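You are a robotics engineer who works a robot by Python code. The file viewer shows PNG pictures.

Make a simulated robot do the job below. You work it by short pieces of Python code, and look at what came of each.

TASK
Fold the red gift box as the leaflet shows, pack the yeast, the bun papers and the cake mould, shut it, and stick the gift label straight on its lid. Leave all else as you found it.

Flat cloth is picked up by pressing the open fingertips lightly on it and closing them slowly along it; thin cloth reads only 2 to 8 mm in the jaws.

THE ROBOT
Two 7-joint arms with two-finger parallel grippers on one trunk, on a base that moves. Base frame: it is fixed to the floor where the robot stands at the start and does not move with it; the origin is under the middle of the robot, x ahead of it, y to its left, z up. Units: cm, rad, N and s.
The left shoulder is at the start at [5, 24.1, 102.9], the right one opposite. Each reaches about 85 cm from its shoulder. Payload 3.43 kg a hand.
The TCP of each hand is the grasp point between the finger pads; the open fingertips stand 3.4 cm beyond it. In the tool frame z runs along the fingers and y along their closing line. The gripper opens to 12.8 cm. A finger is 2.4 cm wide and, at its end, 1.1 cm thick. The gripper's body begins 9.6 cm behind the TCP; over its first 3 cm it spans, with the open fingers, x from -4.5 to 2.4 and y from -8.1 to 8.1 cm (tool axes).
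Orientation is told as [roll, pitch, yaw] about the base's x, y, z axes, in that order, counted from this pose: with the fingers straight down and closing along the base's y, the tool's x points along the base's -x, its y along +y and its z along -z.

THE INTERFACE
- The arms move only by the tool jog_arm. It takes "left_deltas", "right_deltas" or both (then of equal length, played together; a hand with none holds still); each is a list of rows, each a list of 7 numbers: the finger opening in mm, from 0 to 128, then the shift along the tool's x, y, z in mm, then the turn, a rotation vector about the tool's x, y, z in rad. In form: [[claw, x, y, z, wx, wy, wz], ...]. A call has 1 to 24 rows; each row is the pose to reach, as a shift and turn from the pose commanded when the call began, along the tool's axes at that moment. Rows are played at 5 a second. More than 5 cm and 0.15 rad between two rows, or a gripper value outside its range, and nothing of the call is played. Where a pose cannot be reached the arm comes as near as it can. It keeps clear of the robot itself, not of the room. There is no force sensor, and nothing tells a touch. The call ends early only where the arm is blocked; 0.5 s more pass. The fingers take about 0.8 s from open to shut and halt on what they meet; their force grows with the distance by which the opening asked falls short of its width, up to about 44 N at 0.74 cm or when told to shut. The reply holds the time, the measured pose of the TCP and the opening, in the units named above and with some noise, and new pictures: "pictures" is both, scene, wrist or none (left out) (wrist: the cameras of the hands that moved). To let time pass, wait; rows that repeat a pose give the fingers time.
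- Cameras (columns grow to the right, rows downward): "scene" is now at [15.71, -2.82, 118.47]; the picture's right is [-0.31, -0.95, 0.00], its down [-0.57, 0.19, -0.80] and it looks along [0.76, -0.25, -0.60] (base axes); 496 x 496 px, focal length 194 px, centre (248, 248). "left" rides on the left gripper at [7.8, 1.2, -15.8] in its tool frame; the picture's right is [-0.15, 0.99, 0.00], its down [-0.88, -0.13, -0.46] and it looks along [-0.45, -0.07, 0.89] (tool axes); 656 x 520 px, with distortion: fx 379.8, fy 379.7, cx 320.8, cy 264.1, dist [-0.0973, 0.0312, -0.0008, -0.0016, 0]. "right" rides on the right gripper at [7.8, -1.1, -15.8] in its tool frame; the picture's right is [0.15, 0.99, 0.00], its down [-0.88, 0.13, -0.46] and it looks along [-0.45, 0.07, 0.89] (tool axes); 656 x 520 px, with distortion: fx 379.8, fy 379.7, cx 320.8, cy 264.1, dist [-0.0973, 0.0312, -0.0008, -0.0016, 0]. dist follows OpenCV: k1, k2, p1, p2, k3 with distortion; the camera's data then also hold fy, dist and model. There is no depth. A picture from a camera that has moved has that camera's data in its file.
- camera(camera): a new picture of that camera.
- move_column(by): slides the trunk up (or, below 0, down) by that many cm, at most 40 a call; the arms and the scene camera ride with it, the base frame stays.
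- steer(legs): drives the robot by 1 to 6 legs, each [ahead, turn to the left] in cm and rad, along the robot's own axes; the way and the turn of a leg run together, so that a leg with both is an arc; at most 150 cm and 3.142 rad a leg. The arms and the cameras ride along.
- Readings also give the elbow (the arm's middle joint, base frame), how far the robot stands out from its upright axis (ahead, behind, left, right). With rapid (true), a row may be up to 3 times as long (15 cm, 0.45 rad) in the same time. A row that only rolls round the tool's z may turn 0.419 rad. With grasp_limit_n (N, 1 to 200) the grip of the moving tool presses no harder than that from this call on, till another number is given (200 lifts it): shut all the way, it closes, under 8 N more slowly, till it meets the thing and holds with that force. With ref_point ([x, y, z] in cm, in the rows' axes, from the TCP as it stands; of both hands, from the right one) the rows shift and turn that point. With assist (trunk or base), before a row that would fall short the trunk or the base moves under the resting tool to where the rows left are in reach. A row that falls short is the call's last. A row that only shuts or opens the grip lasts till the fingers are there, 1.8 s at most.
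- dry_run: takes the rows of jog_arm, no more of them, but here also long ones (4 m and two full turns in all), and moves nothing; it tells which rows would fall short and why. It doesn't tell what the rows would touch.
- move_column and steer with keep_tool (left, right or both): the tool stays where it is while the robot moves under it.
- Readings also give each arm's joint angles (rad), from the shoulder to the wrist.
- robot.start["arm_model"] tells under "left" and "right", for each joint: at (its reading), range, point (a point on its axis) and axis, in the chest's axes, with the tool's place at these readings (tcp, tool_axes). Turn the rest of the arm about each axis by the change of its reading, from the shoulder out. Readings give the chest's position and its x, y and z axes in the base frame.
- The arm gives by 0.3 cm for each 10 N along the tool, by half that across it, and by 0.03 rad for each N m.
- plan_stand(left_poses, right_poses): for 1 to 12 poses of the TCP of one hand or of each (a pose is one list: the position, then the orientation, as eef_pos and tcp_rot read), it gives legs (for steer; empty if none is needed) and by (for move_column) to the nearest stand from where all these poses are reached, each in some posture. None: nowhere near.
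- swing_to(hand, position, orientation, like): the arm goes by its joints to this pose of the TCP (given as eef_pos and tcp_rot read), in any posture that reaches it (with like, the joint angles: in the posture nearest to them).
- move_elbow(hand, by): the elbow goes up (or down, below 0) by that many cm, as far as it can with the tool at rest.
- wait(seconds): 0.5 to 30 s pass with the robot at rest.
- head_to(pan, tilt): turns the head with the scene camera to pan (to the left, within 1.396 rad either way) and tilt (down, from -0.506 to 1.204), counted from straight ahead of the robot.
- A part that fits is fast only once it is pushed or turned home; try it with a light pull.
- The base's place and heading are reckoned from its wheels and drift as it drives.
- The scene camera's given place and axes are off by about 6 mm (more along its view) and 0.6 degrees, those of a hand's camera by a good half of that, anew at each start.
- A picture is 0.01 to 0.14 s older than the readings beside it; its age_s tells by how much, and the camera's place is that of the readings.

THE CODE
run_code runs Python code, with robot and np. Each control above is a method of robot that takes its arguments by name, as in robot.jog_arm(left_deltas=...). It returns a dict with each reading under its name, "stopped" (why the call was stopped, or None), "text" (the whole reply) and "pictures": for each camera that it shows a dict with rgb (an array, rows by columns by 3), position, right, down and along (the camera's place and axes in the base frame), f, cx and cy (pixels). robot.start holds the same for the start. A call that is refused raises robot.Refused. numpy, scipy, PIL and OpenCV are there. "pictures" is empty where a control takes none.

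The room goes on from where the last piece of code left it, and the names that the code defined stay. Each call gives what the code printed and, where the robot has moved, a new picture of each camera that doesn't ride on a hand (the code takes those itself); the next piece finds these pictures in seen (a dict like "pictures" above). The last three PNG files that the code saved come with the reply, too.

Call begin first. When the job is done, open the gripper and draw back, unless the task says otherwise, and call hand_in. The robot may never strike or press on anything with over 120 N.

Request:
begin()

```text
The code runs in /workdir/runs/start0.
clock: 0.0
left_eef_pos: [46.72, 8.54, 96.44]
left_tcp_rot: [0.0, -0.001, 0.0]
left_gripper_width: 12.78
left_joint angles: [1.689, 0.344, -1.176, 1.484, 1.653, -2.011, 1.18]
left_elbow: [34.57, 32.88, 106.85]
right_eef_pos: [38.98, -32.73, 103.83]
right_tcp_rot: [0.0, -0.001, -0.001]
right_gripper_width: 12.82
right_joint angles: [-0.302, 2.281, 0.667, 1.726, -0.86, 1.686, -2.594]
right_elbow: [12.89, -46.94, 122.55]
trunk travel left (down, up): [-20.0, 20.1]
robot x, y, heading: [-0.07, 0.24, 0.005]
stands out: [51.2, 28.0, 39.8, 54.2]
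chest position: [-0.0, -0.02, 102.79]
chest axes: [[1.0, 0.0, 0.0], [0.0, 1.0, 0.0], [0.0, 0.0, 1.0]]
head pan, tilt: [-0.312, 0.646]
at 0 s; pictures: scene
```

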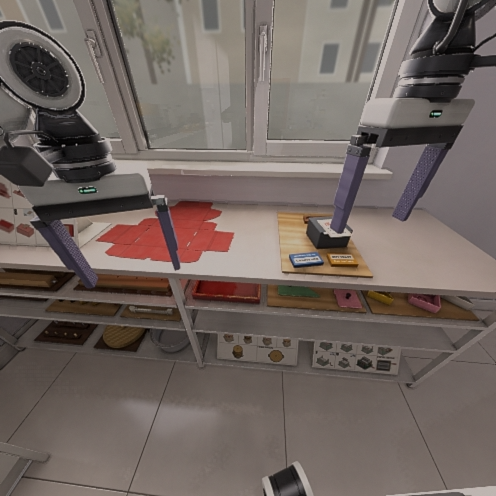

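```python
import numpy as np, cv2
from PIL import Image
print(robot.start.keys())
print(robot.start["arm_model"])
def save(p,name,scale=1):
    im=Image.fromarray(p['rgb'])
    if scale!=1: im=im.resize((int(im.width*scale),int(im.height*scale)),Image.LANCZOS)
    im.save(name)
r=robot.head_to(pan=0.2,tilt=0.6)
print(r['text'])
save(r['pictures']['scene'],'s0.png',2)
r=robot.camera(camera='left'); print(r['text']); print({k:v for k,v in r['pictures']['left'].items() if k!='rgb'})
save(r['pictures']['left'],'l0.png')
r=robot.camera(camera='right')
save(r['pictures']['right'],'r0.png')
```

```text
dict_keys(['stopped', 'text', 'clock', 'left_eef_pos', 'left_tcp_rot', 'left_gripper_width', 'left_joint angles', 'left_elbow', 'right_eef_pos', 'right_tcp_rot', 'right_gripper_width', 'right_joint angles', 'right_elbow', 'trunk travel left (down, up)', 'robot x, y, heading', 'stands out', 'chest position', 'chest axes', 'head pan, tilt', 'pictures', 'arm_model'])
{'left': {'at': [1.68878, 0.34418, -1.17722, 1.48301, 1.65318, -2.0101, 1.17949], 'range': [[-1.15192, 2.96706], [-0.40143, 2.56563], [-2.56563, 2.56563], [0.03491, 2.51327], [-2.86234, 2.86234], [-2.00713, 2.00713], [-3.00197, 3.00197]], 'point': [[5.0, 17.67, 0.0], [5.0, 24.11, 0.0], [13.69, 27.25, 1.03], [34.51, 32.84, 4.27], [39.64, 25.63, 8.5], [46.68, 8.57, 17.19], [46.68, 8.57, 11.69]], 'axis': [[0.0, -1.0, 0.0], [-0.1177, 0.0, 0.9931], [-0.9348, -0.3375, -0.1108], [0.2372, -0.361, -0.9019], [-0.3453, 0.8364, -0.4257], [-0.9244, -0.3813, 0.0007], [0.0004, 0.0007, 1.0]], 'slides': [False, False, False, False, False, False, False], 'tcp': [46.67, 8.56, -6.41], 'tool_axes': [[-1.0, 0.0, 0.0004], [0.0, 1.0, -0.0007], [-0.0004, -0.0007, -1.0]]}, 'right': {'at': [-0.30124, 2.28115, 0.66654, 1.72596, -0.85992, 1.68616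, -2.59443], 'range': [[-1.15192, 2.96706], [-0.40143, 2.56563], [-2.56563, 2.56563], [0.03491, 2.51327], [-2.86234, 2.86234], [-2.00713, 2.00713], [-3.00197, 3.00197]], 'point': [[5.0, -17.68, 0.0], [5.0, -24.12, 0.0], [6.8, -31.17, 5.79], [12.78, -46.81, 19.73], [21.59, -43.23, 22.14], [38.91, -32.72, 24.5], [38.91, -32.72, 19.0]], 'axis': [[0.0, -1.0, 0.0], [-0.955, 0.0, 0.2968], [0.1935, -0.7581, 0.6228], [-0.4136, 0.5126, 0.7525], [0.849, 0.5156, 0.1155], [-0.519, 0.8548, -0.0005], [0.0006, -0.0002, -1.0]], 'slides': [False, False, False, False, False, False, False], 'tcp': [38.92, -32.72, 0.9], 'tool_axes': [[-1.0, 0.0015, -0.0006], [0.0015, 1.0, -0.0002], [0.0006, -0.0002, -1.0]]}}
clock: 1.3
left_eef_pos: [46.72, 8.54, 96.44]
left_tcp_rot: [0.0, -0.001, 0.0]
left_gripper_width: 12.78
left_joint angles: [1.689, 0.344, -1.176, 1.484, 1.653, -2.011, 1.18]
left_elbow: [34.57, 32.88, 106.85]
right_eef_pos: [38.98, -32.73, 103.83]
right_tcp_rot: [0.0, -0.001, -0.001]
right_gripper_width: 12.82
right_joint angles: [-0.302, 2.281, 0.667, 1.726, -0.86, 1.686, -2.594]
right_elbow: [12.89, -46.94, 122.55]
trunk travel left (down, up): [-20.0, 20.1]
robot x, y, heading: [-0.07, 0.24, 0.005]
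stands out: [51.2, 28.0, 39.8, 54.2]
chest position: [-0.0, -0.02, 102.79]
chest axes: [[1.0, 0.0, 0.0], [0.0, 1.0, 0.0], [0.0, 0.0, 1.0]]
head pan, tilt: [0.201, 0.6]
taken
{'position': array([ 38.92,   9.74, 112.43]), 'right': array([ 0.1466,  0.9892, -0.0011]), 'down': array([ 0.8809, -0.13  ,  0.4551]), 'along': array([ 0.4501, -0.0677, -0.8904]), 'f': 379.8, 'cx': 320.8, 'cy': 264.1, 'fy': 379.7, 'dist': array([-0.0973,  0.0312, -0.0008, -0.0016,  0.    ]), 'model': 'radial', 'age_s': 0.091}
at 1 s; pictures: scene, s0.png, l0.png, r0.png
```

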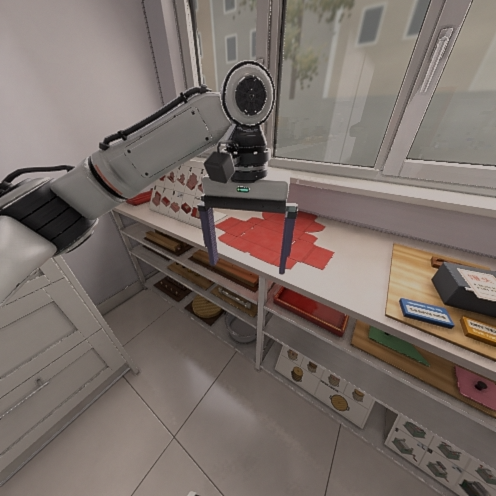

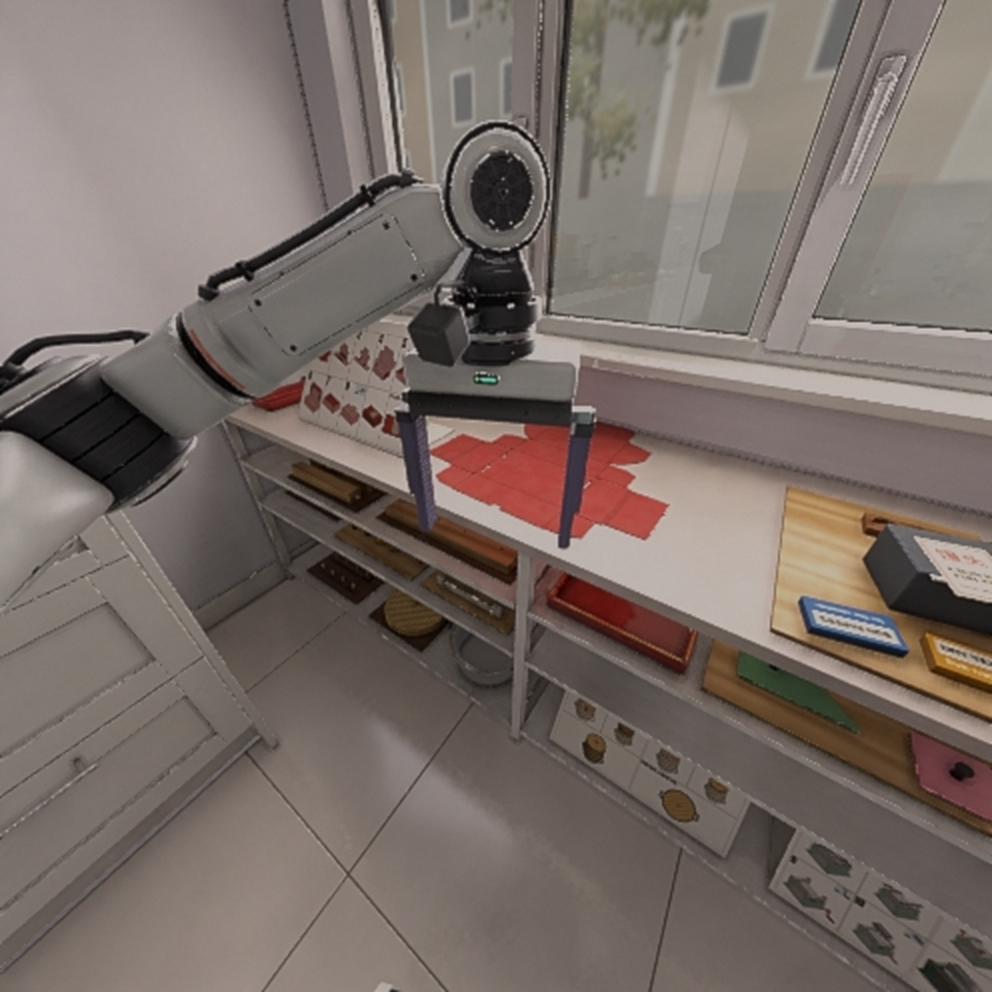

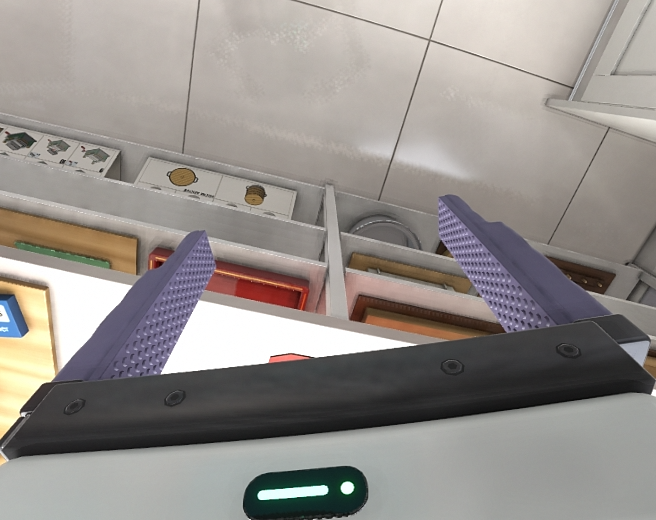

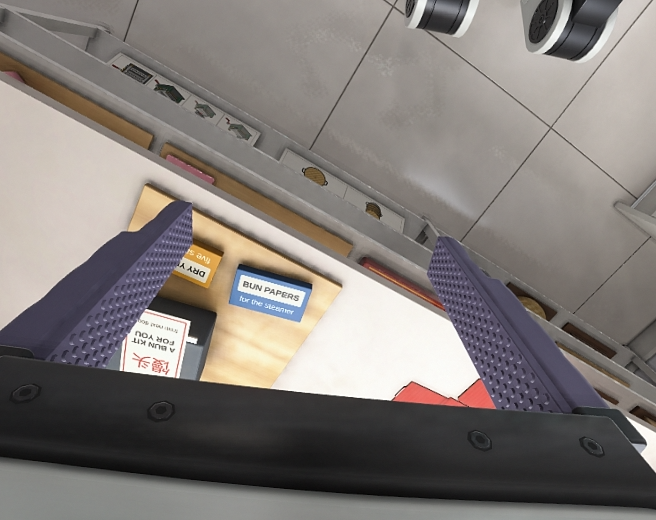

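```python
from scipy.spatial.transform import Rotation as Rot
import time
R0=np.diag([-1.,1,-1])
def rpy2R(o): return Rot.from_euler('xyz',o).as_matrix()@R0
def R2rpy(R): return Rot.from_matrix(R@R0.T).as_euler('xyz')
S={'last':robot.start}
def upd(r):
    if 'left_eef_pos' in r: S['last']=r
    return r
def pose(h):
    r=S['last']; return np.array(r[h+'_eef_pos'],float), rpy2R(r[h+'_tcp_rot'])
def ray(p,u,v):
    fy=p.get('fy',p['f'])
    if 'dist' in p and p['dist'] is not None:
        K=np.array([[p['f'],0,p['cx']],[0,fy,p['cy']],[0,0,1]])
        x,y=cv2.undistortPoints(np.array([[[u,v]]],float),K,np.array(p['dist'],float))[0,0]
    else:
        x,y=(u-p['cx'])/p['f'],(v-p['cy'])/fy
    d=np.array(p['along'])+x*np.array(p['right'])+y*np.array(p['down'])
    return np.array(p['position'],float), d/np.linalg.norm(d)
def onz(p,u,v,z):
    o,d=ray(p,u,v); return o+d*(z-o[2])/d[2]
def proj(p,P):
    P=np.atleast_2d(np.array(P,float))-np.array(p['position'])
    X=np.stack([P@np.array(p['right']),P@np.array(p['down']),P@np.array(p['along'])],1)
    fy=p.get('fy',p['f'])
    K=np.array([[p['f'],0,p['cx']],[0,fy,p['cy']],[0,0,1]])
    dist=np.array(p['dist'],float) if 'dist' in p and p['dist'] is not None else np.zeros(5)
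    uv,_=cv2.projectPoints(X,np.zeros(3),np.zeros(3),K,dist)
    return uv[:,0,:]
def tri(obs):
    A=np.zeros((3,3));b=np.zeros(3)
    for p,u,v in obs:
        o,d=ray(p,u,v); M=np.eye(3)-np.outer(d,d); A+=M;b+=M@o
    X=np.linalg.solve(A,b)
    err=[float(np.linalg.norm(np.cross(X-ray(p,u,v)[0],ray(p,u,v)[1]))) for p,u,v in obs]
    return X,np.round(err,2)
np.set_printoptions(precision=2,suppress=True)
pr0=robot.camera(camera='right')['pictures']['right']
ps0=robot.start['pictures']['scene']
ps1=robot.camera(camera='scene')['pictures']['scene']
# board near-left corner
print(tri([(pr0,342,286),(ps0,281,272),(ps1,385,315)]))
print(tri([(pr0,147,183),(ps0,373,276)]))
for z in (75,):
  for uv in [(0,265),(180,275),(490,293),(420,208),(200,200),(98,238),(235,232)]:
    print(uv,onz(ps0,*uv,z))
```

```text
(array([ 55.94, -27.23,  74.69]), array([0.73, 0.42, 0.59]))
(array([ 45.19, -52.91,  75.15]), array([0.56, 0.56]))
(0, 265) [87.06 60.97 75.  ]
(180, 275) [63.74  4.09 75.  ]
(490, 293) [ 29.13 -79.53  75.  ]
(420, 208) [  75.82 -114.82   75.  ]
(200, 200) [120.75  -8.87  75.  ]
(98, 238) [95.32 34.37 75.  ]
(235, 232) [ 82.8  -18.82  75.  ]
at 1 s; pictures: none, as the robot has not moved
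```

```python
print(onz(ps1,137,372,0), onz(ps1,260,369,0), onz(ps1,143,288,0),onz(ps1,0,487,0))
r=upd(robot.head_to(pan=1.1,tilt=0.7)); save(r['pictures']['scene'],'a.png',1.5)
r=upd(robot.head_to(pan=-1.1,tilt=0.7)); save(r['pictures']['scene'],'b.png',1.5)
r=upd(robot.head_to(pan=0,tilt=1.2)); save(r['pictures']['scene'],'c.png',1.5)
print({k:v for k,v in r['pictures']['scene'].items() if k!='rgb'})
```

```text
[53.18 72.86  0.  ] [68.42  5.51  0.  ] [110.93 110.27   0.  ] [ 6.5  97.93  0.  ]
{'position': array([ 12.81,  -0.01, 114.22]), 'right': array([-0., -1.,  0.]), 'down': array([-0.93,  0.  , -0.36]), 'along': array([ 0.36, -0.  , -0.93]), 'f': 194.1, 'cx': 248.0, 'cy': 248.0, 'age_s': 0.084}
at 7 s; pictures: scene, a.png, b.png, c.png
```

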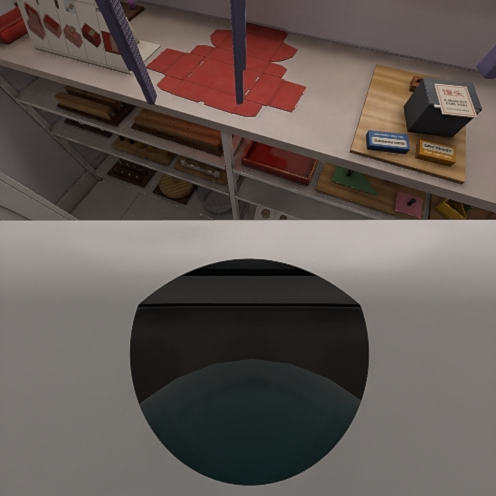

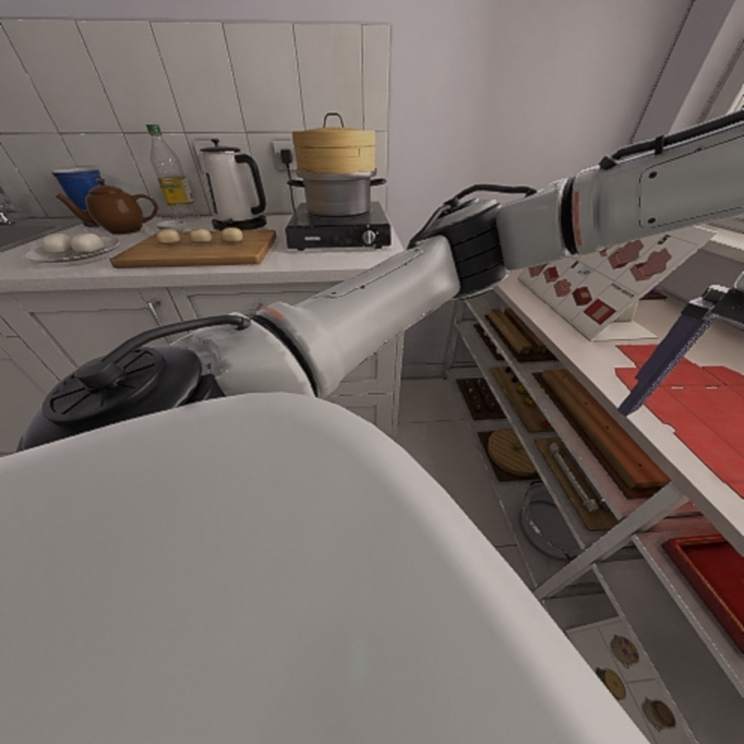

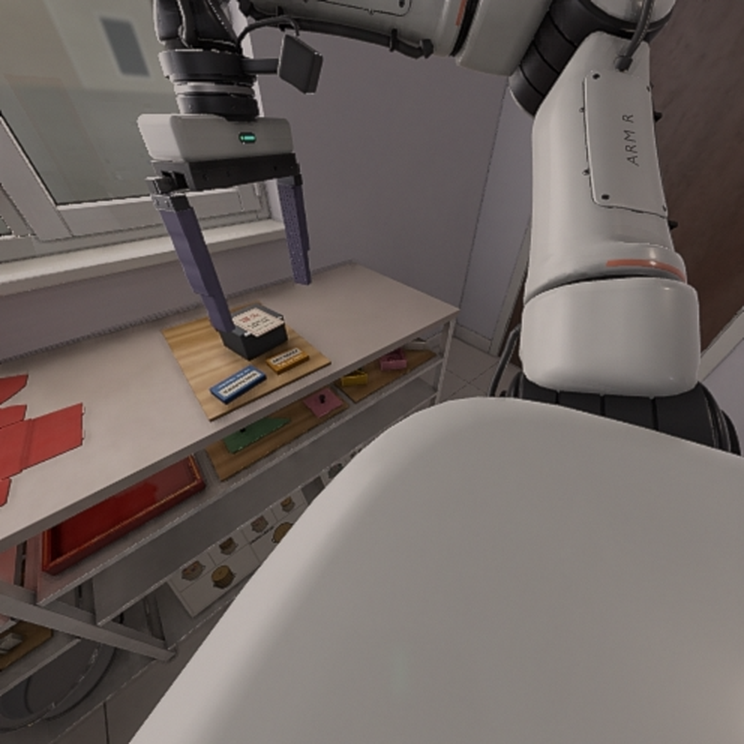

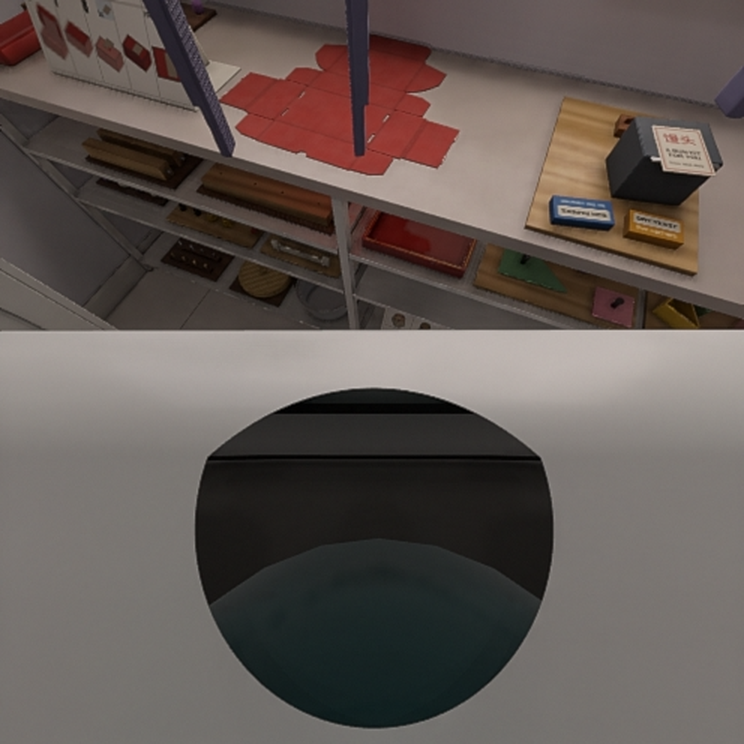

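```python
r=upd(robot.head_to(pan=0,tilt=0.7))
r=upd(robot.steer(legs=[[0,-1.96],[-33,0],[0,1.565],[12,0]]))
print(r['text'])
save(r['pictures']['scene'],'a.png',2)
```

```text
clock: 20.3
left_eef_pos: [68.52, 14.54, 96.46]
left_tcp_rot: [-0.001, 0.0, -0.415]
left_gripper_width: 12.78
left_joint angles: [1.688, 0.344, -1.176, 1.484, 1.653, -2.011, 1.18]
left_elbow: [67.3, 41.68, 106.84]
right_eef_pos: [44.8, -20.08, 103.81]
right_tcp_rot: [0.0, 0.0, -0.416]
right_gripper_width: 12.82
right_joint angles: [-0.302, 2.281, 0.667, 1.726, -0.86, 1.686, -2.595]
right_elbow: [15.08, -22.41, 122.23]
trunk travel left (down, up): [-20.0, 20.1]
robot x, y, heading: [22.13, 25.36, -0.415]
stands out: [51.2, 28.0, 39.8, 54.2]
chest position: [22.34, 25.61, 102.87]
chest axes: [[0.9151, -0.4032, -0.0002], [0.4032, 0.9151, 0.0], [0.0002, -0.0001, 1.0]]
head pan, tilt: [-0.002, 0.7]
at 20 s; pictures: scene, a.png
```

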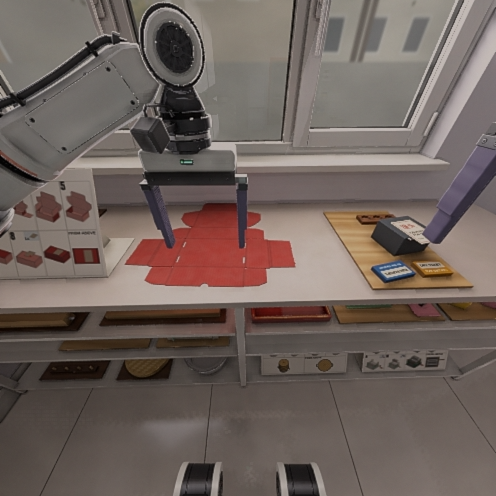

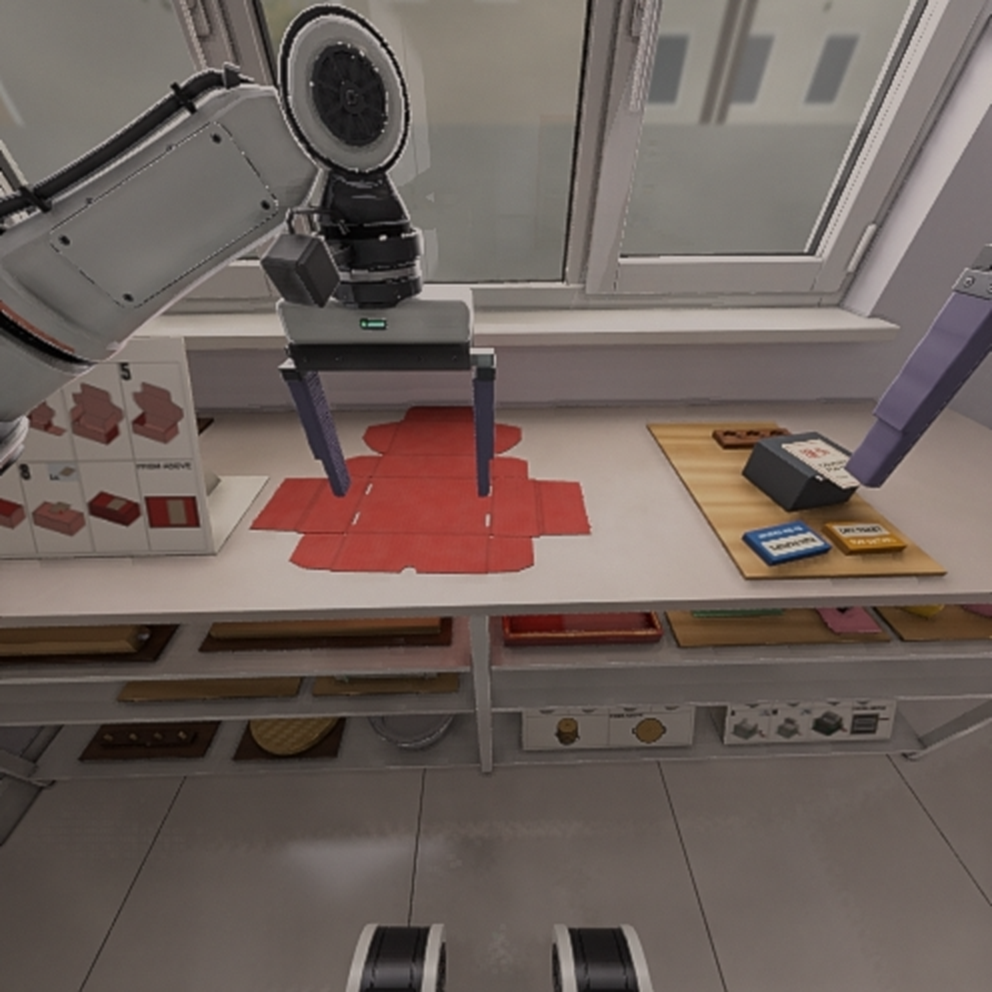

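```python
TH=-0.39
def Rz(a): return Rot.from_euler('z',a).as_matrix()
def Ry(a): return Rot.from_euler('y',a).as_matrix()
def Rx(a): return Rot.from_euler('x',a).as_matrix()
def B2W(v): return Rz(-TH)@np.array(v,float)
def W2B(v): return Rz(TH)@np.array(v,float)
def pw(p):
    q=dict(p)
    for k in ('position','right','down','along'): q[k]=B2W(p[k])
    return q
def pose(h):
    r=S['last']; return B2W(r[h+'_eef_pos']), Rz(-TH)@rpy2R(r[h+'_tcp_rot'])
def cam(c,name=None,scale=1,flip=False):
    p=pw(robot.camera(camera=c)['pictures'][c])
    if name:
        im=Image.fromarray(p['rgb'])
        if flip: im=im.rotate(180)
        if scale!=1: im=im.resize((int(im.width*scale),int(im.height*scale)),Image.LANCZOS)
        im.save(name)
    return p
def crop(p,box,name,scale=3):
    im=Image.fromarray(p['rgb']).crop(box); im.resize((int(im.width*scale),int(im.height*scale)),Image.BICUBIC).save(name)
CMD={}
def sync(h=None,claw=True):
    for k in ([h] if h else ['left','right']):
        p,R=pose(k); c=CMD[k][2] if k in CMD else 128.
        CMD[k]=[p,R,c]
sync()
def st():
    r=S['last']
    for h in ('left','right'):
        p,R=pose(h)
        print(h,'p',p,'err',p-CMD[h][0],'rerr',np.round(Rot.from_matrix(R@CMD[h][1].T).as_rotvec(),3).tolist(),'w',r[h+'_gripper_width'],'elb',B2W(r[h+'_elbow']),'q',np.array(r[h+'_joint angles']))
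    print('chest',B2W(r['chest position']),'t',r['clock'])
def rows_for(h,way):
    p0,Rr,_=CMD[h]
    return [[float(c)]+(Rr.T@(np.array(p)-p0)*10).tolist()+Rot.from_matrix(Rr.T@R).as_rotvec().tolist() for p,R,c in way]
def interp(a,b,n):
    rv=Rot.from_matrix(a[1].T@b[1]).as_rotvec()
    return [(a[0]+(np.array(b[0],float)-a[0])*s, a[1]@Rot.from_rotvec(rv*s).as_matrix(), a[2]+(b[2]-a[2])*s) for s in np.arange(1,n+1)/n]
def nsteps(a,b,step,rstep):
    return max(1,int(np.ceil(np.linalg.norm(np.array(b[0])-a[0])/step)),int(np.ceil(Rot.from_matrix(a[1].T@b[1]).magnitude()/rstep)))
def play(left=None,right=None,**kw):
    ways={k:list(v) for k,v in (('left',left),('right',right)) if v is not None}
    n=max(len(v) for v in ways.values())
    for k in ways: ways[k]+= [ways[k][-1]]*(n-len(ways[k]))
    i=0
    while i<n:
        j=min(n,i+24)
        # keep relative turn below pi
        args={k+'_deltas':rows_for(k,ways[k][i:j]) for k in ways}
        while j>i+1 and any(Rot.from_matrix(CMD[k][1].T@w[1]).magnitude()>2.6 for k in ways for w in ways[k][i:j]):
            j-=1; args={k+'_deltas':rows_for(k,ways[k][i:j]) for k in ways}
        r=upd(robot.jog_arm(**args,**kw))
        for k in ways: w=ways[k][j-1]; CMD[k]=[np.array(w[0],float),w[1],w[2]]
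        if r['stopped']:
            print('STOPPED:',r['stopped']); print(r['text'][:600])
            for k in ways: sync(k)
            return False
        i=j
    return True
def tgt(h,p=None,R=None,c=None,d=None):
    a=CMD[h]
    p=a[0].copy() if p is None else np.array(p,float)
    if d is not None: p=p+np.array(d,float)
    return (p,a[1] if R is None else R,a[2] if c is None else c)
def go(h,p=None,R=None,c=None,d=None,step=3.5,rstep=0.12,hold=0,**kw):
    b=tgt(h,p,R,c,d); w=interp(CMD[h],b,nsteps(CMD[h],b,step,rstep))
    w+= [w[-1]]*hold
    return play(**{h:w},**kw)
def go2(l,r_,step=3.5,rstep=0.12,hold=0,**kw):
    n=max(nsteps(CMD['left'],l,step,rstep),nsteps(CMD['right'],r_,step,rstep))
    a=interp(CMD['left'],l,n);b=interp(CMD['right'],r_,n)
    return play(left=a+[a[-1]]*hold,right=b+[b[-1]]*hold,**kw)
def dry(h,way):
    r=robot.dry_run(**{h+'_deltas':rows_for(h,[(np.array(w[0],float),w[1],w[2] if len(w)>2 else CMD[h][2]) for w in way])}); return r['text']
def O(roll=0,pitch=0,yaw=0): return Rz(yaw)@Ry(pitch)@Rx(roll)@R0
st()
ps=cam('scene')
for uv in [(0,308),(240,304),(490,298),(106,277),(133,238),(126,264),(295,267),(291,241),(146,283),(267,284),(204,204),(373,288),(473,287),(323,212)]:
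    print(uv,onz(ps,*uv,75))
print(onz(ps,200,463,10))
```

```text
left p [57.85 39.5  96.46] err [0. 0. 0.] rerr [0.0, 0.0, 0.0] w 12.78 elb [ 46.4   64.14 106.84] q [ 1.69  0.34 -1.18  1.48  1.65 -2.01  1.18]
right p [ 49.07  -1.54 103.81] err [0. 0. 0.] rerr [0.0, 0.0, 0.0] w 12.82 elb [ 22.47 -14.99 122.23] q [-0.3   2.28  0.67  1.73 -0.86  1.69 -2.6 ]
chest [ 10.93  32.18 102.87] t 20.3
(0, 308) [56.06 93.28 75.  ]
(240, 304) [55.65 32.99 75.  ]
(490, 298) [ 55.76 -32.74  75.  ]
(106, 277) [65.77 72.12 75.  ]
(133, 238) [84.58 72.26 75.  ]
(126, 264) [71.05 68.72 75.  ]
(295, 267) [68.37 16.15 75.  ]
(291, 241) [81.3  14.85 75.  ]
(146, 283) [63.21 59.62 75.  ]
(267, 284) [61.96 25.43 75.  ]
(204, 204) [110.39  50.19  75.  ]
(373, 288) [59.79 -3.67 75.  ]
(473, 287) [ 59.41 -31.57  75.  ]
(323, 212) [101.52  -3.28  75.  ]
[30.98 49.5  10.  ]
at 20 s; pictures: none, as the robot has not moved
```

```python
print(dry('left',[((52,60,101),O(0,-0.5,0.1)),((53,80,98),O(0,-0.75,0.25))]))
go('left',(52,60,101),O(0,-0.5,0.1))
go('left',(53,80,98),O(0,-0.75,0.25))
st()
pl=cam('left','a.png',2,flip=True)
```

```text
every row is in reach
left p [52.84 80.11 97.84] err [-0.16  0.11 -0.16] rerr [-0.005, -0.0, -0.006] w 12.78 elb [ 12.82  86.68 101.25] q [ 1.87  1.79 -1.35  2.19  1.36 -1.43  0.65]
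right p [ 49.11  -1.54 103.83] err [ 0.04 -0.    0.02] rerr [0.0, 0.0, 0.0] w 12.82 elb [ 22.66 -14.93 122.54] q [-0.3   2.29  0.67  1.72 -0.85  1.7  -2.6 ]
chest [ 10.96  32.09 102.48] t 24.1
at 24 s; pictures: scene, a.png
```

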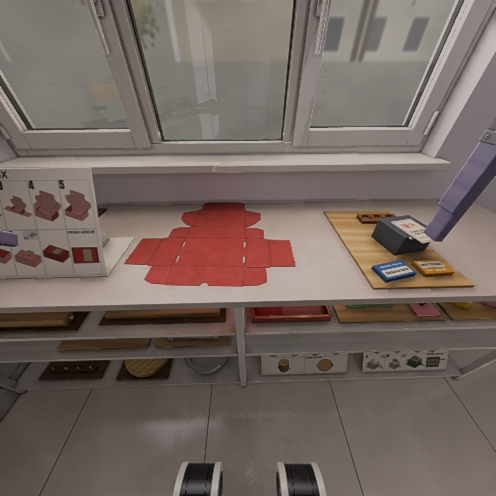

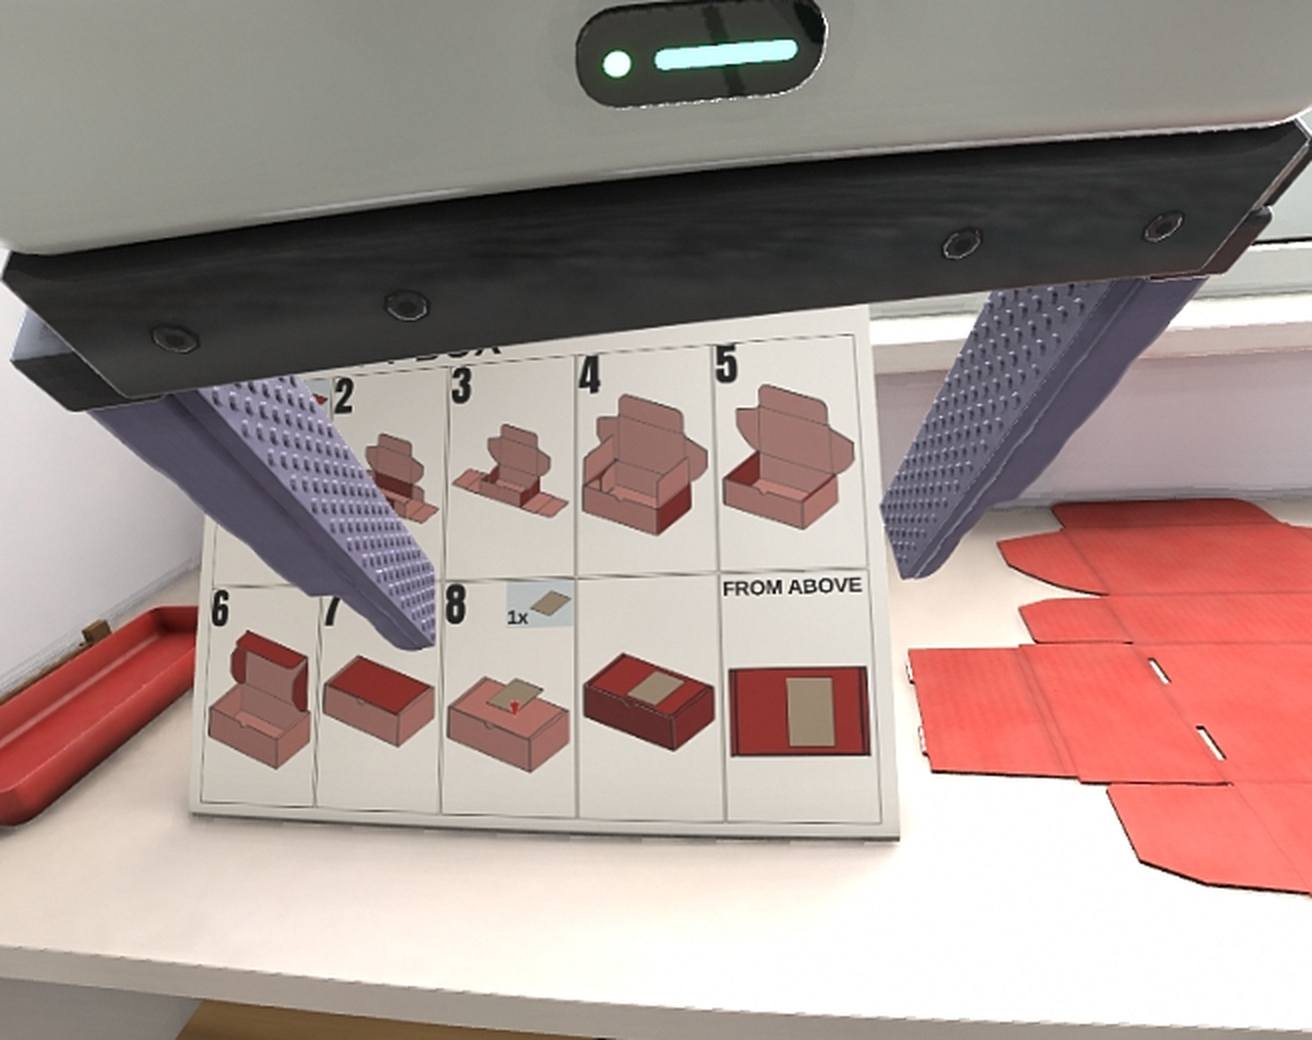

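```python
o,d=ray(ps,92,168); print([o+d*(y-o[1])/d[1] for y in (72,)])
go('left',(58,80,104),O(0,-1.15,0.3))
st()
pl=cam('left','a.png',2,flip=True)
```

```text
[array([ 81.41,  72.  , 100.86])]
left p [ 58.07  79.95 104.07] err [ 0.07 -0.05  0.07] rerr [0.0, 0.004, -0.006] w 12.78 elb [ 13.51  86.79 101.68] q [ 1.9   1.76 -1.41  2.26  0.99 -1.19  0.86]
right p [ 49.11  -1.53 103.82] err [0.04 0.01 0.01] rerr [0.0, 0.0, 0.0] w 12.82 elb [ 22.42 -14.65 122.2 ] q [-0.3   2.29  0.67  1.71 -0.85  1.7  -2.6 ]
chest [ 11.01  32.15 102.39] t 25.4
at 25 s; pictures: scene, a.png
```

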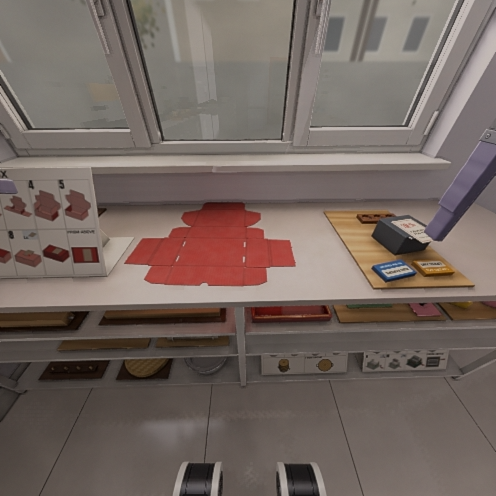

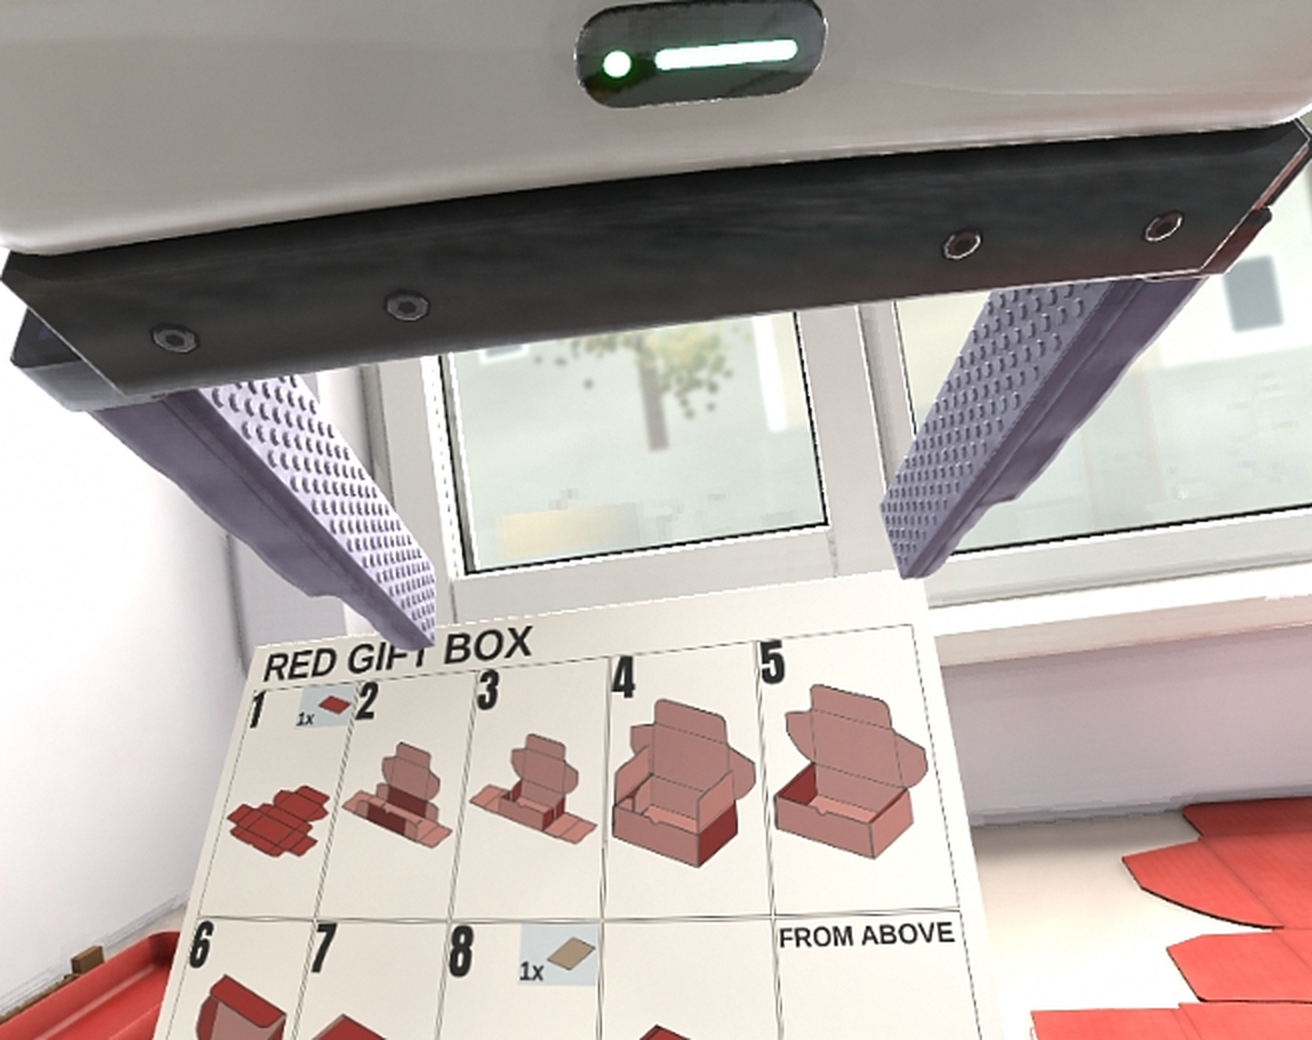

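```python
pl1=pl
print(tri([(pl1,655-920/2,519-572/2),(ps,92,168)]))
go('left',(68,84,105),O(0,-0.95,0.25))
st()
pl2=cam('left','a.png',2.5,flip=True)
```

```text
(array([ 82.37,  72.69, 100.48]), array([0.08, 0.08]))
left p [ 67.95  84.01 105.05] err [-0.05  0.01  0.05] rerr [-0.001, 0.003, -0.004] w 12.78 elb [ 23.73  86.11 104.76] q [ 1.86  1.41 -1.37  1.7   1.19 -1.24  0.55]
right p [ 49.1   -1.53 103.83] err [0.03 0.01 0.02] rerr [-0.0, -0.002, -0.0] w 12.82 elb [ 22.42 -14.65 122.2 ] q [-0.3   2.29  0.67  1.71 -0.85  1.7  -2.6 ]
chest [ 11.    32.16 102.39] t 26.7
at 27 s; pictures: scene, a.png
```

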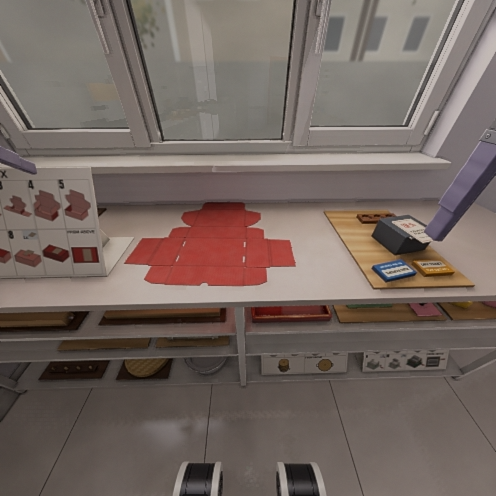

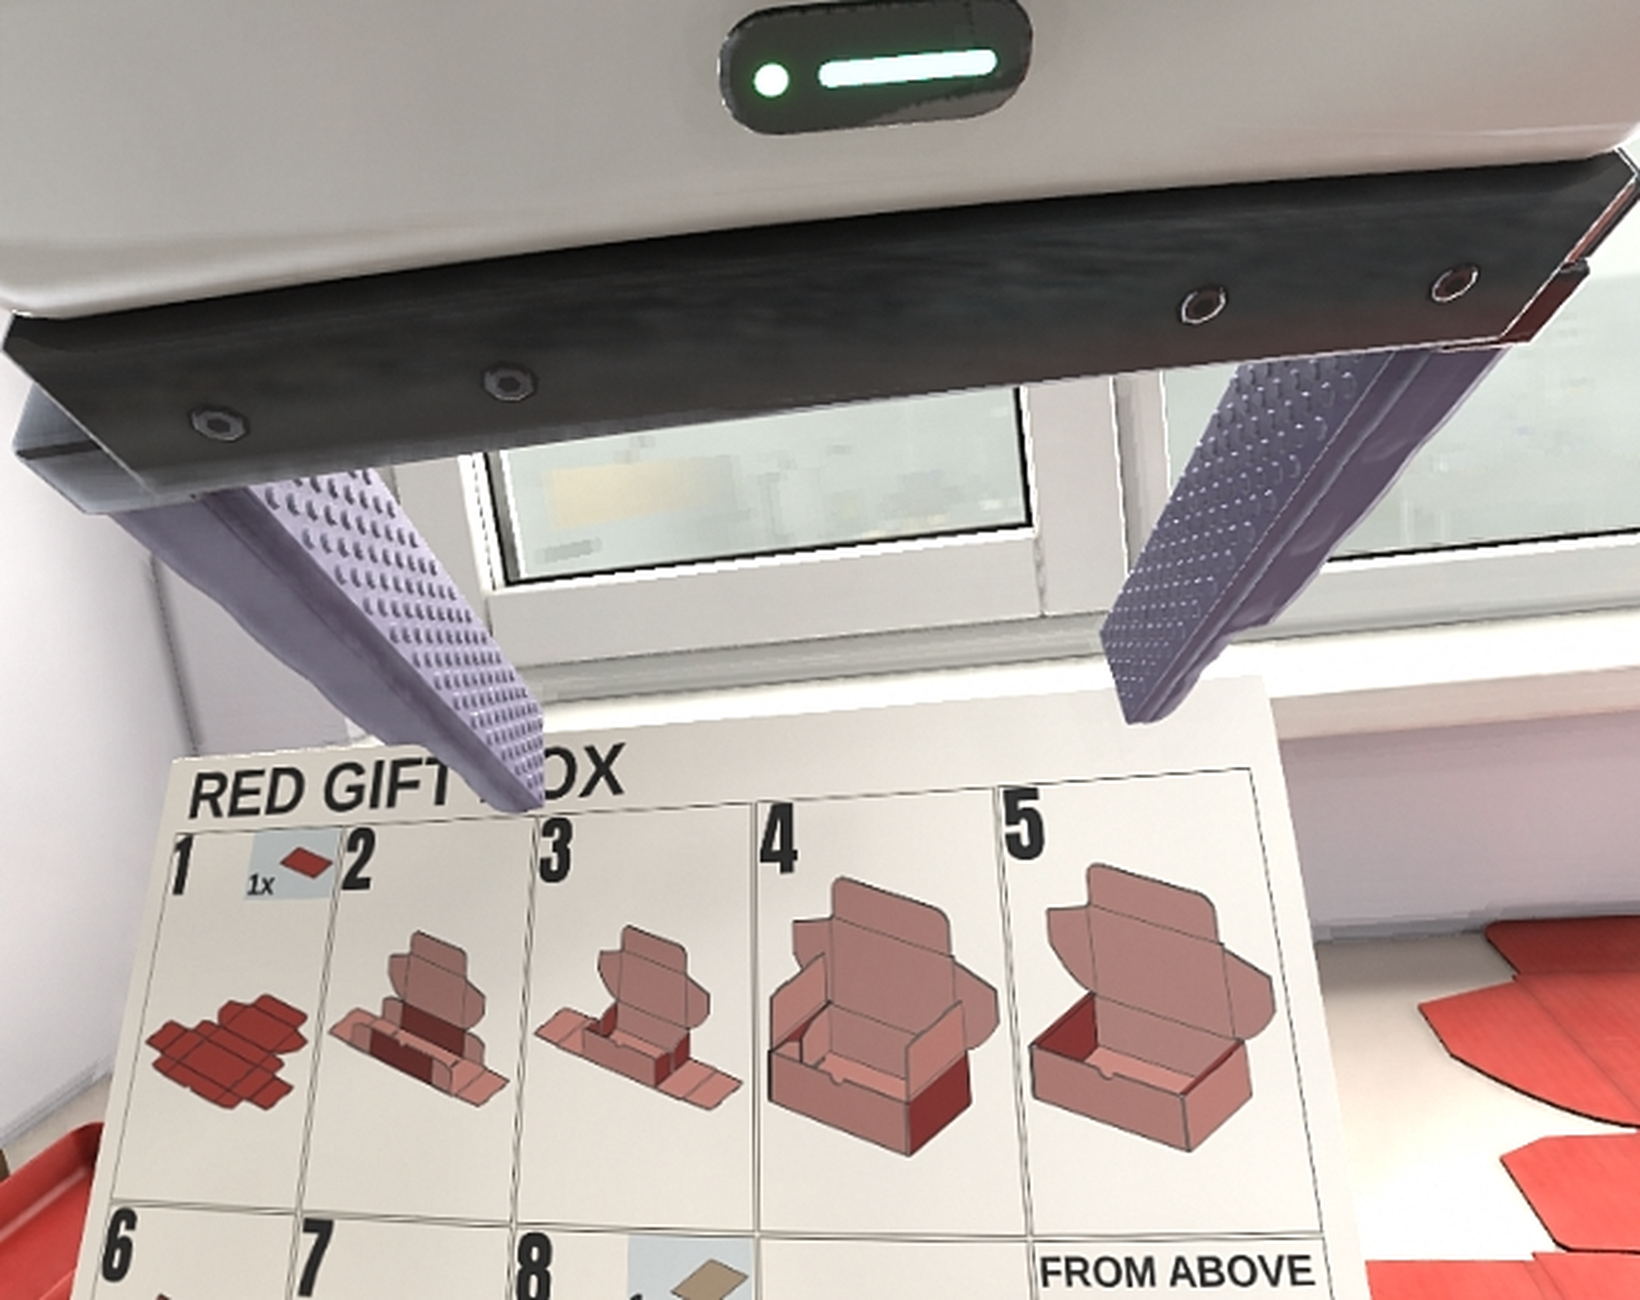

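```python
go('left',(68,84,100),O(0,-0.55,0.2))
st()
pl3=cam('left','a.png',2.5,flip=True)
```

```text
left p [ 67.91  83.89 100.01] err [-0.09 -0.11  0.01] rerr [-0.003, 0.005, -0.003] w 12.78 elb [ 28.92  84.27 106.66] q [ 1.9   1.22 -1.43  1.35  1.4  -1.52  0.33]
right p [ 49.1   -1.53 103.83] err [0.03 0.01 0.02] rerr [-0.0, -0.002, -0.0] w 12.82 elb [ 22.42 -14.65 122.2 ] q [-0.3   2.29  0.67  1.71 -0.85  1.7  -2.6 ]
chest [ 11.01  32.16 102.38] t 27.9
at 28 s; pictures: scene, a.png
```

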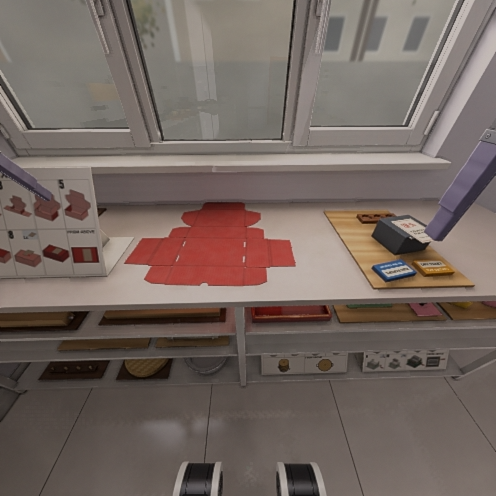

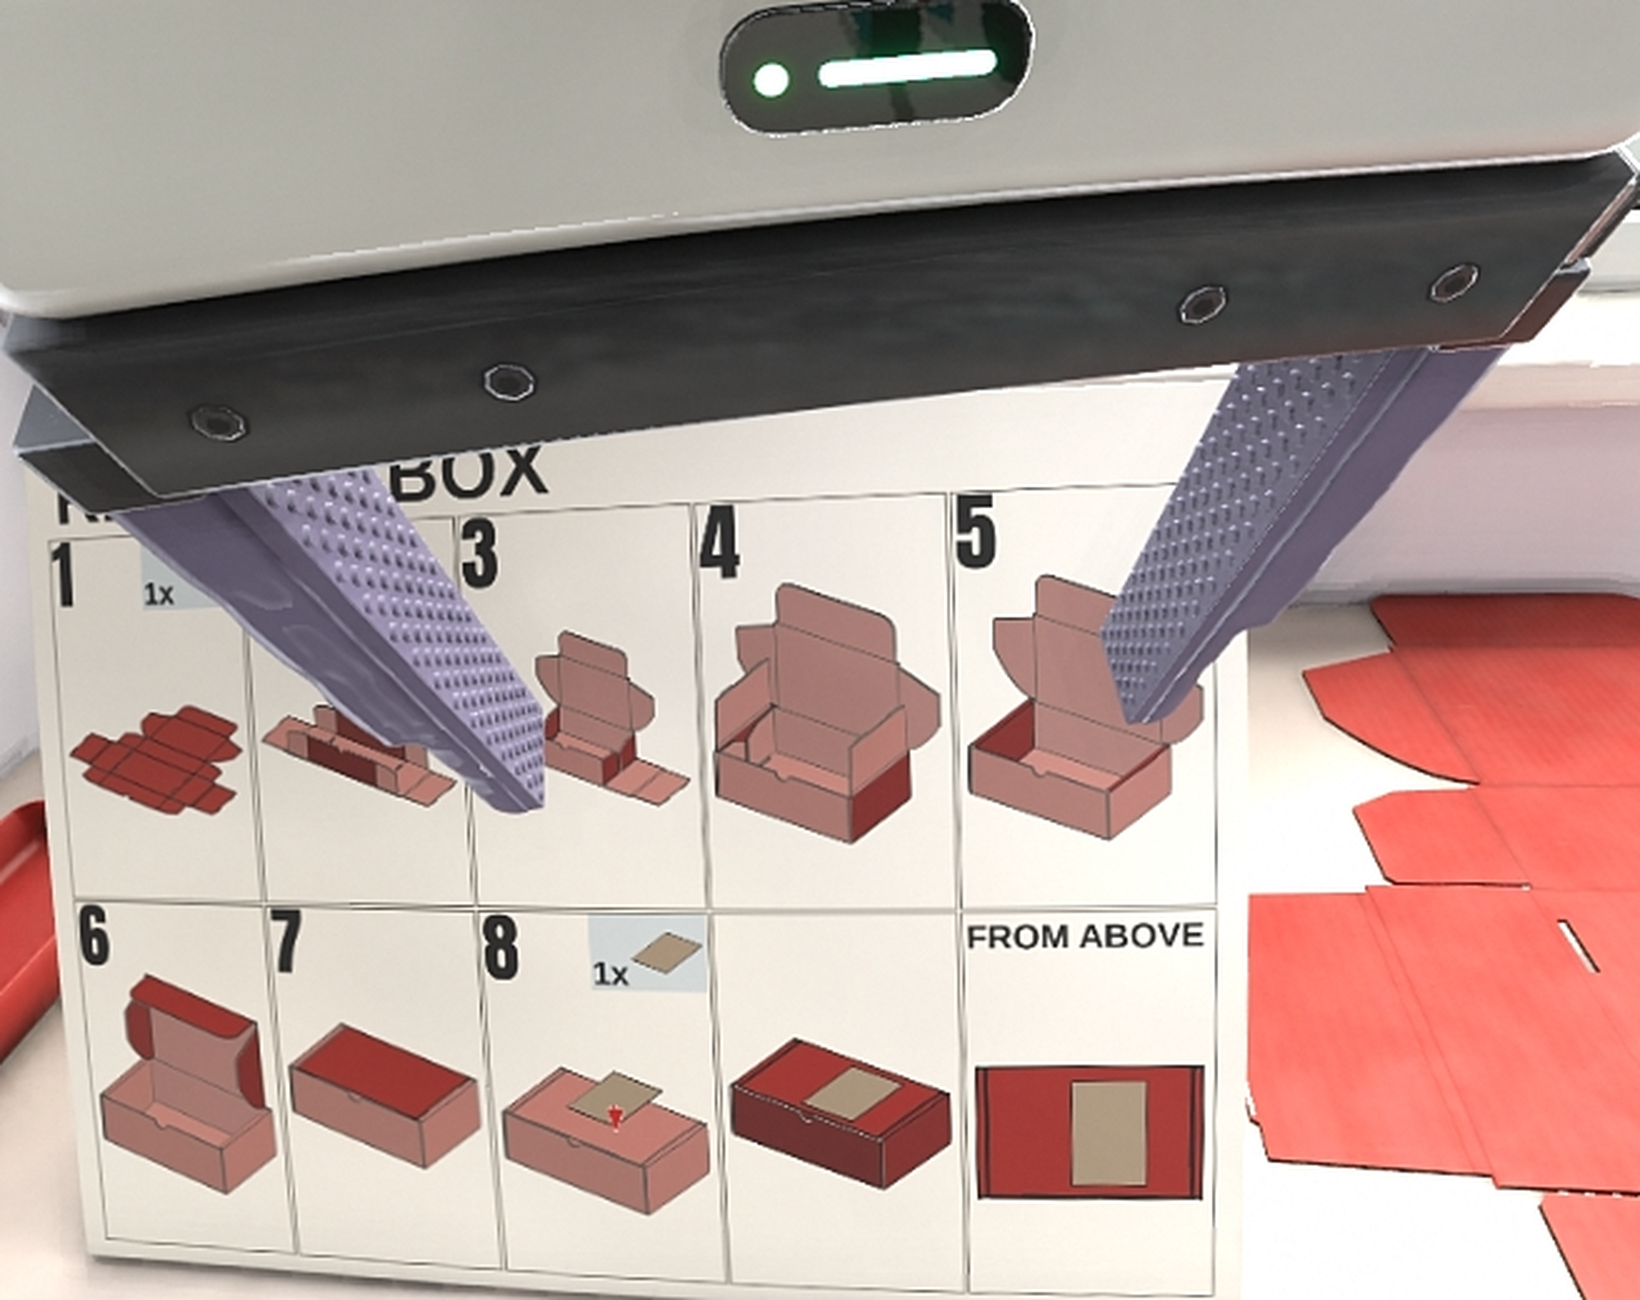

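```python
go('left',(62,70,106),O(0,-0.3,0.1))
go('left',(68,43,106),O(0,-0.12,0.15))
go('right',(66,-17,102),O(0,-0.12,-0.15))
st()
pa=cam('left','a.png',2.5,flip=True)
pb=cam('right','b.png',2.5,flip=True)
```

```text
left p [ 68.17  42.92 105.81] err [ 0.17 -0.08 -0.19] rerr [-0.002, 0.001, -0.0] w 12.78 elb [ 43.49  59.45 117.3 ] q [ 2.08  0.19 -1.58  0.84  1.8  -1.88  0.85]
right p [ 65.16 -16.28 102.24] err [-0.84  0.72  0.24] rerr [0.0, 0.002, 0.003] w 12.82 elb [ 34.84 -13.4  113.18] q [-1.07  2.34  1.46  0.81 -1.5   1.87 -3.01]
chest [ 10.94  32.18 102.33] t 33.5
at 33 s; pictures: scene, a.png, b.png
```

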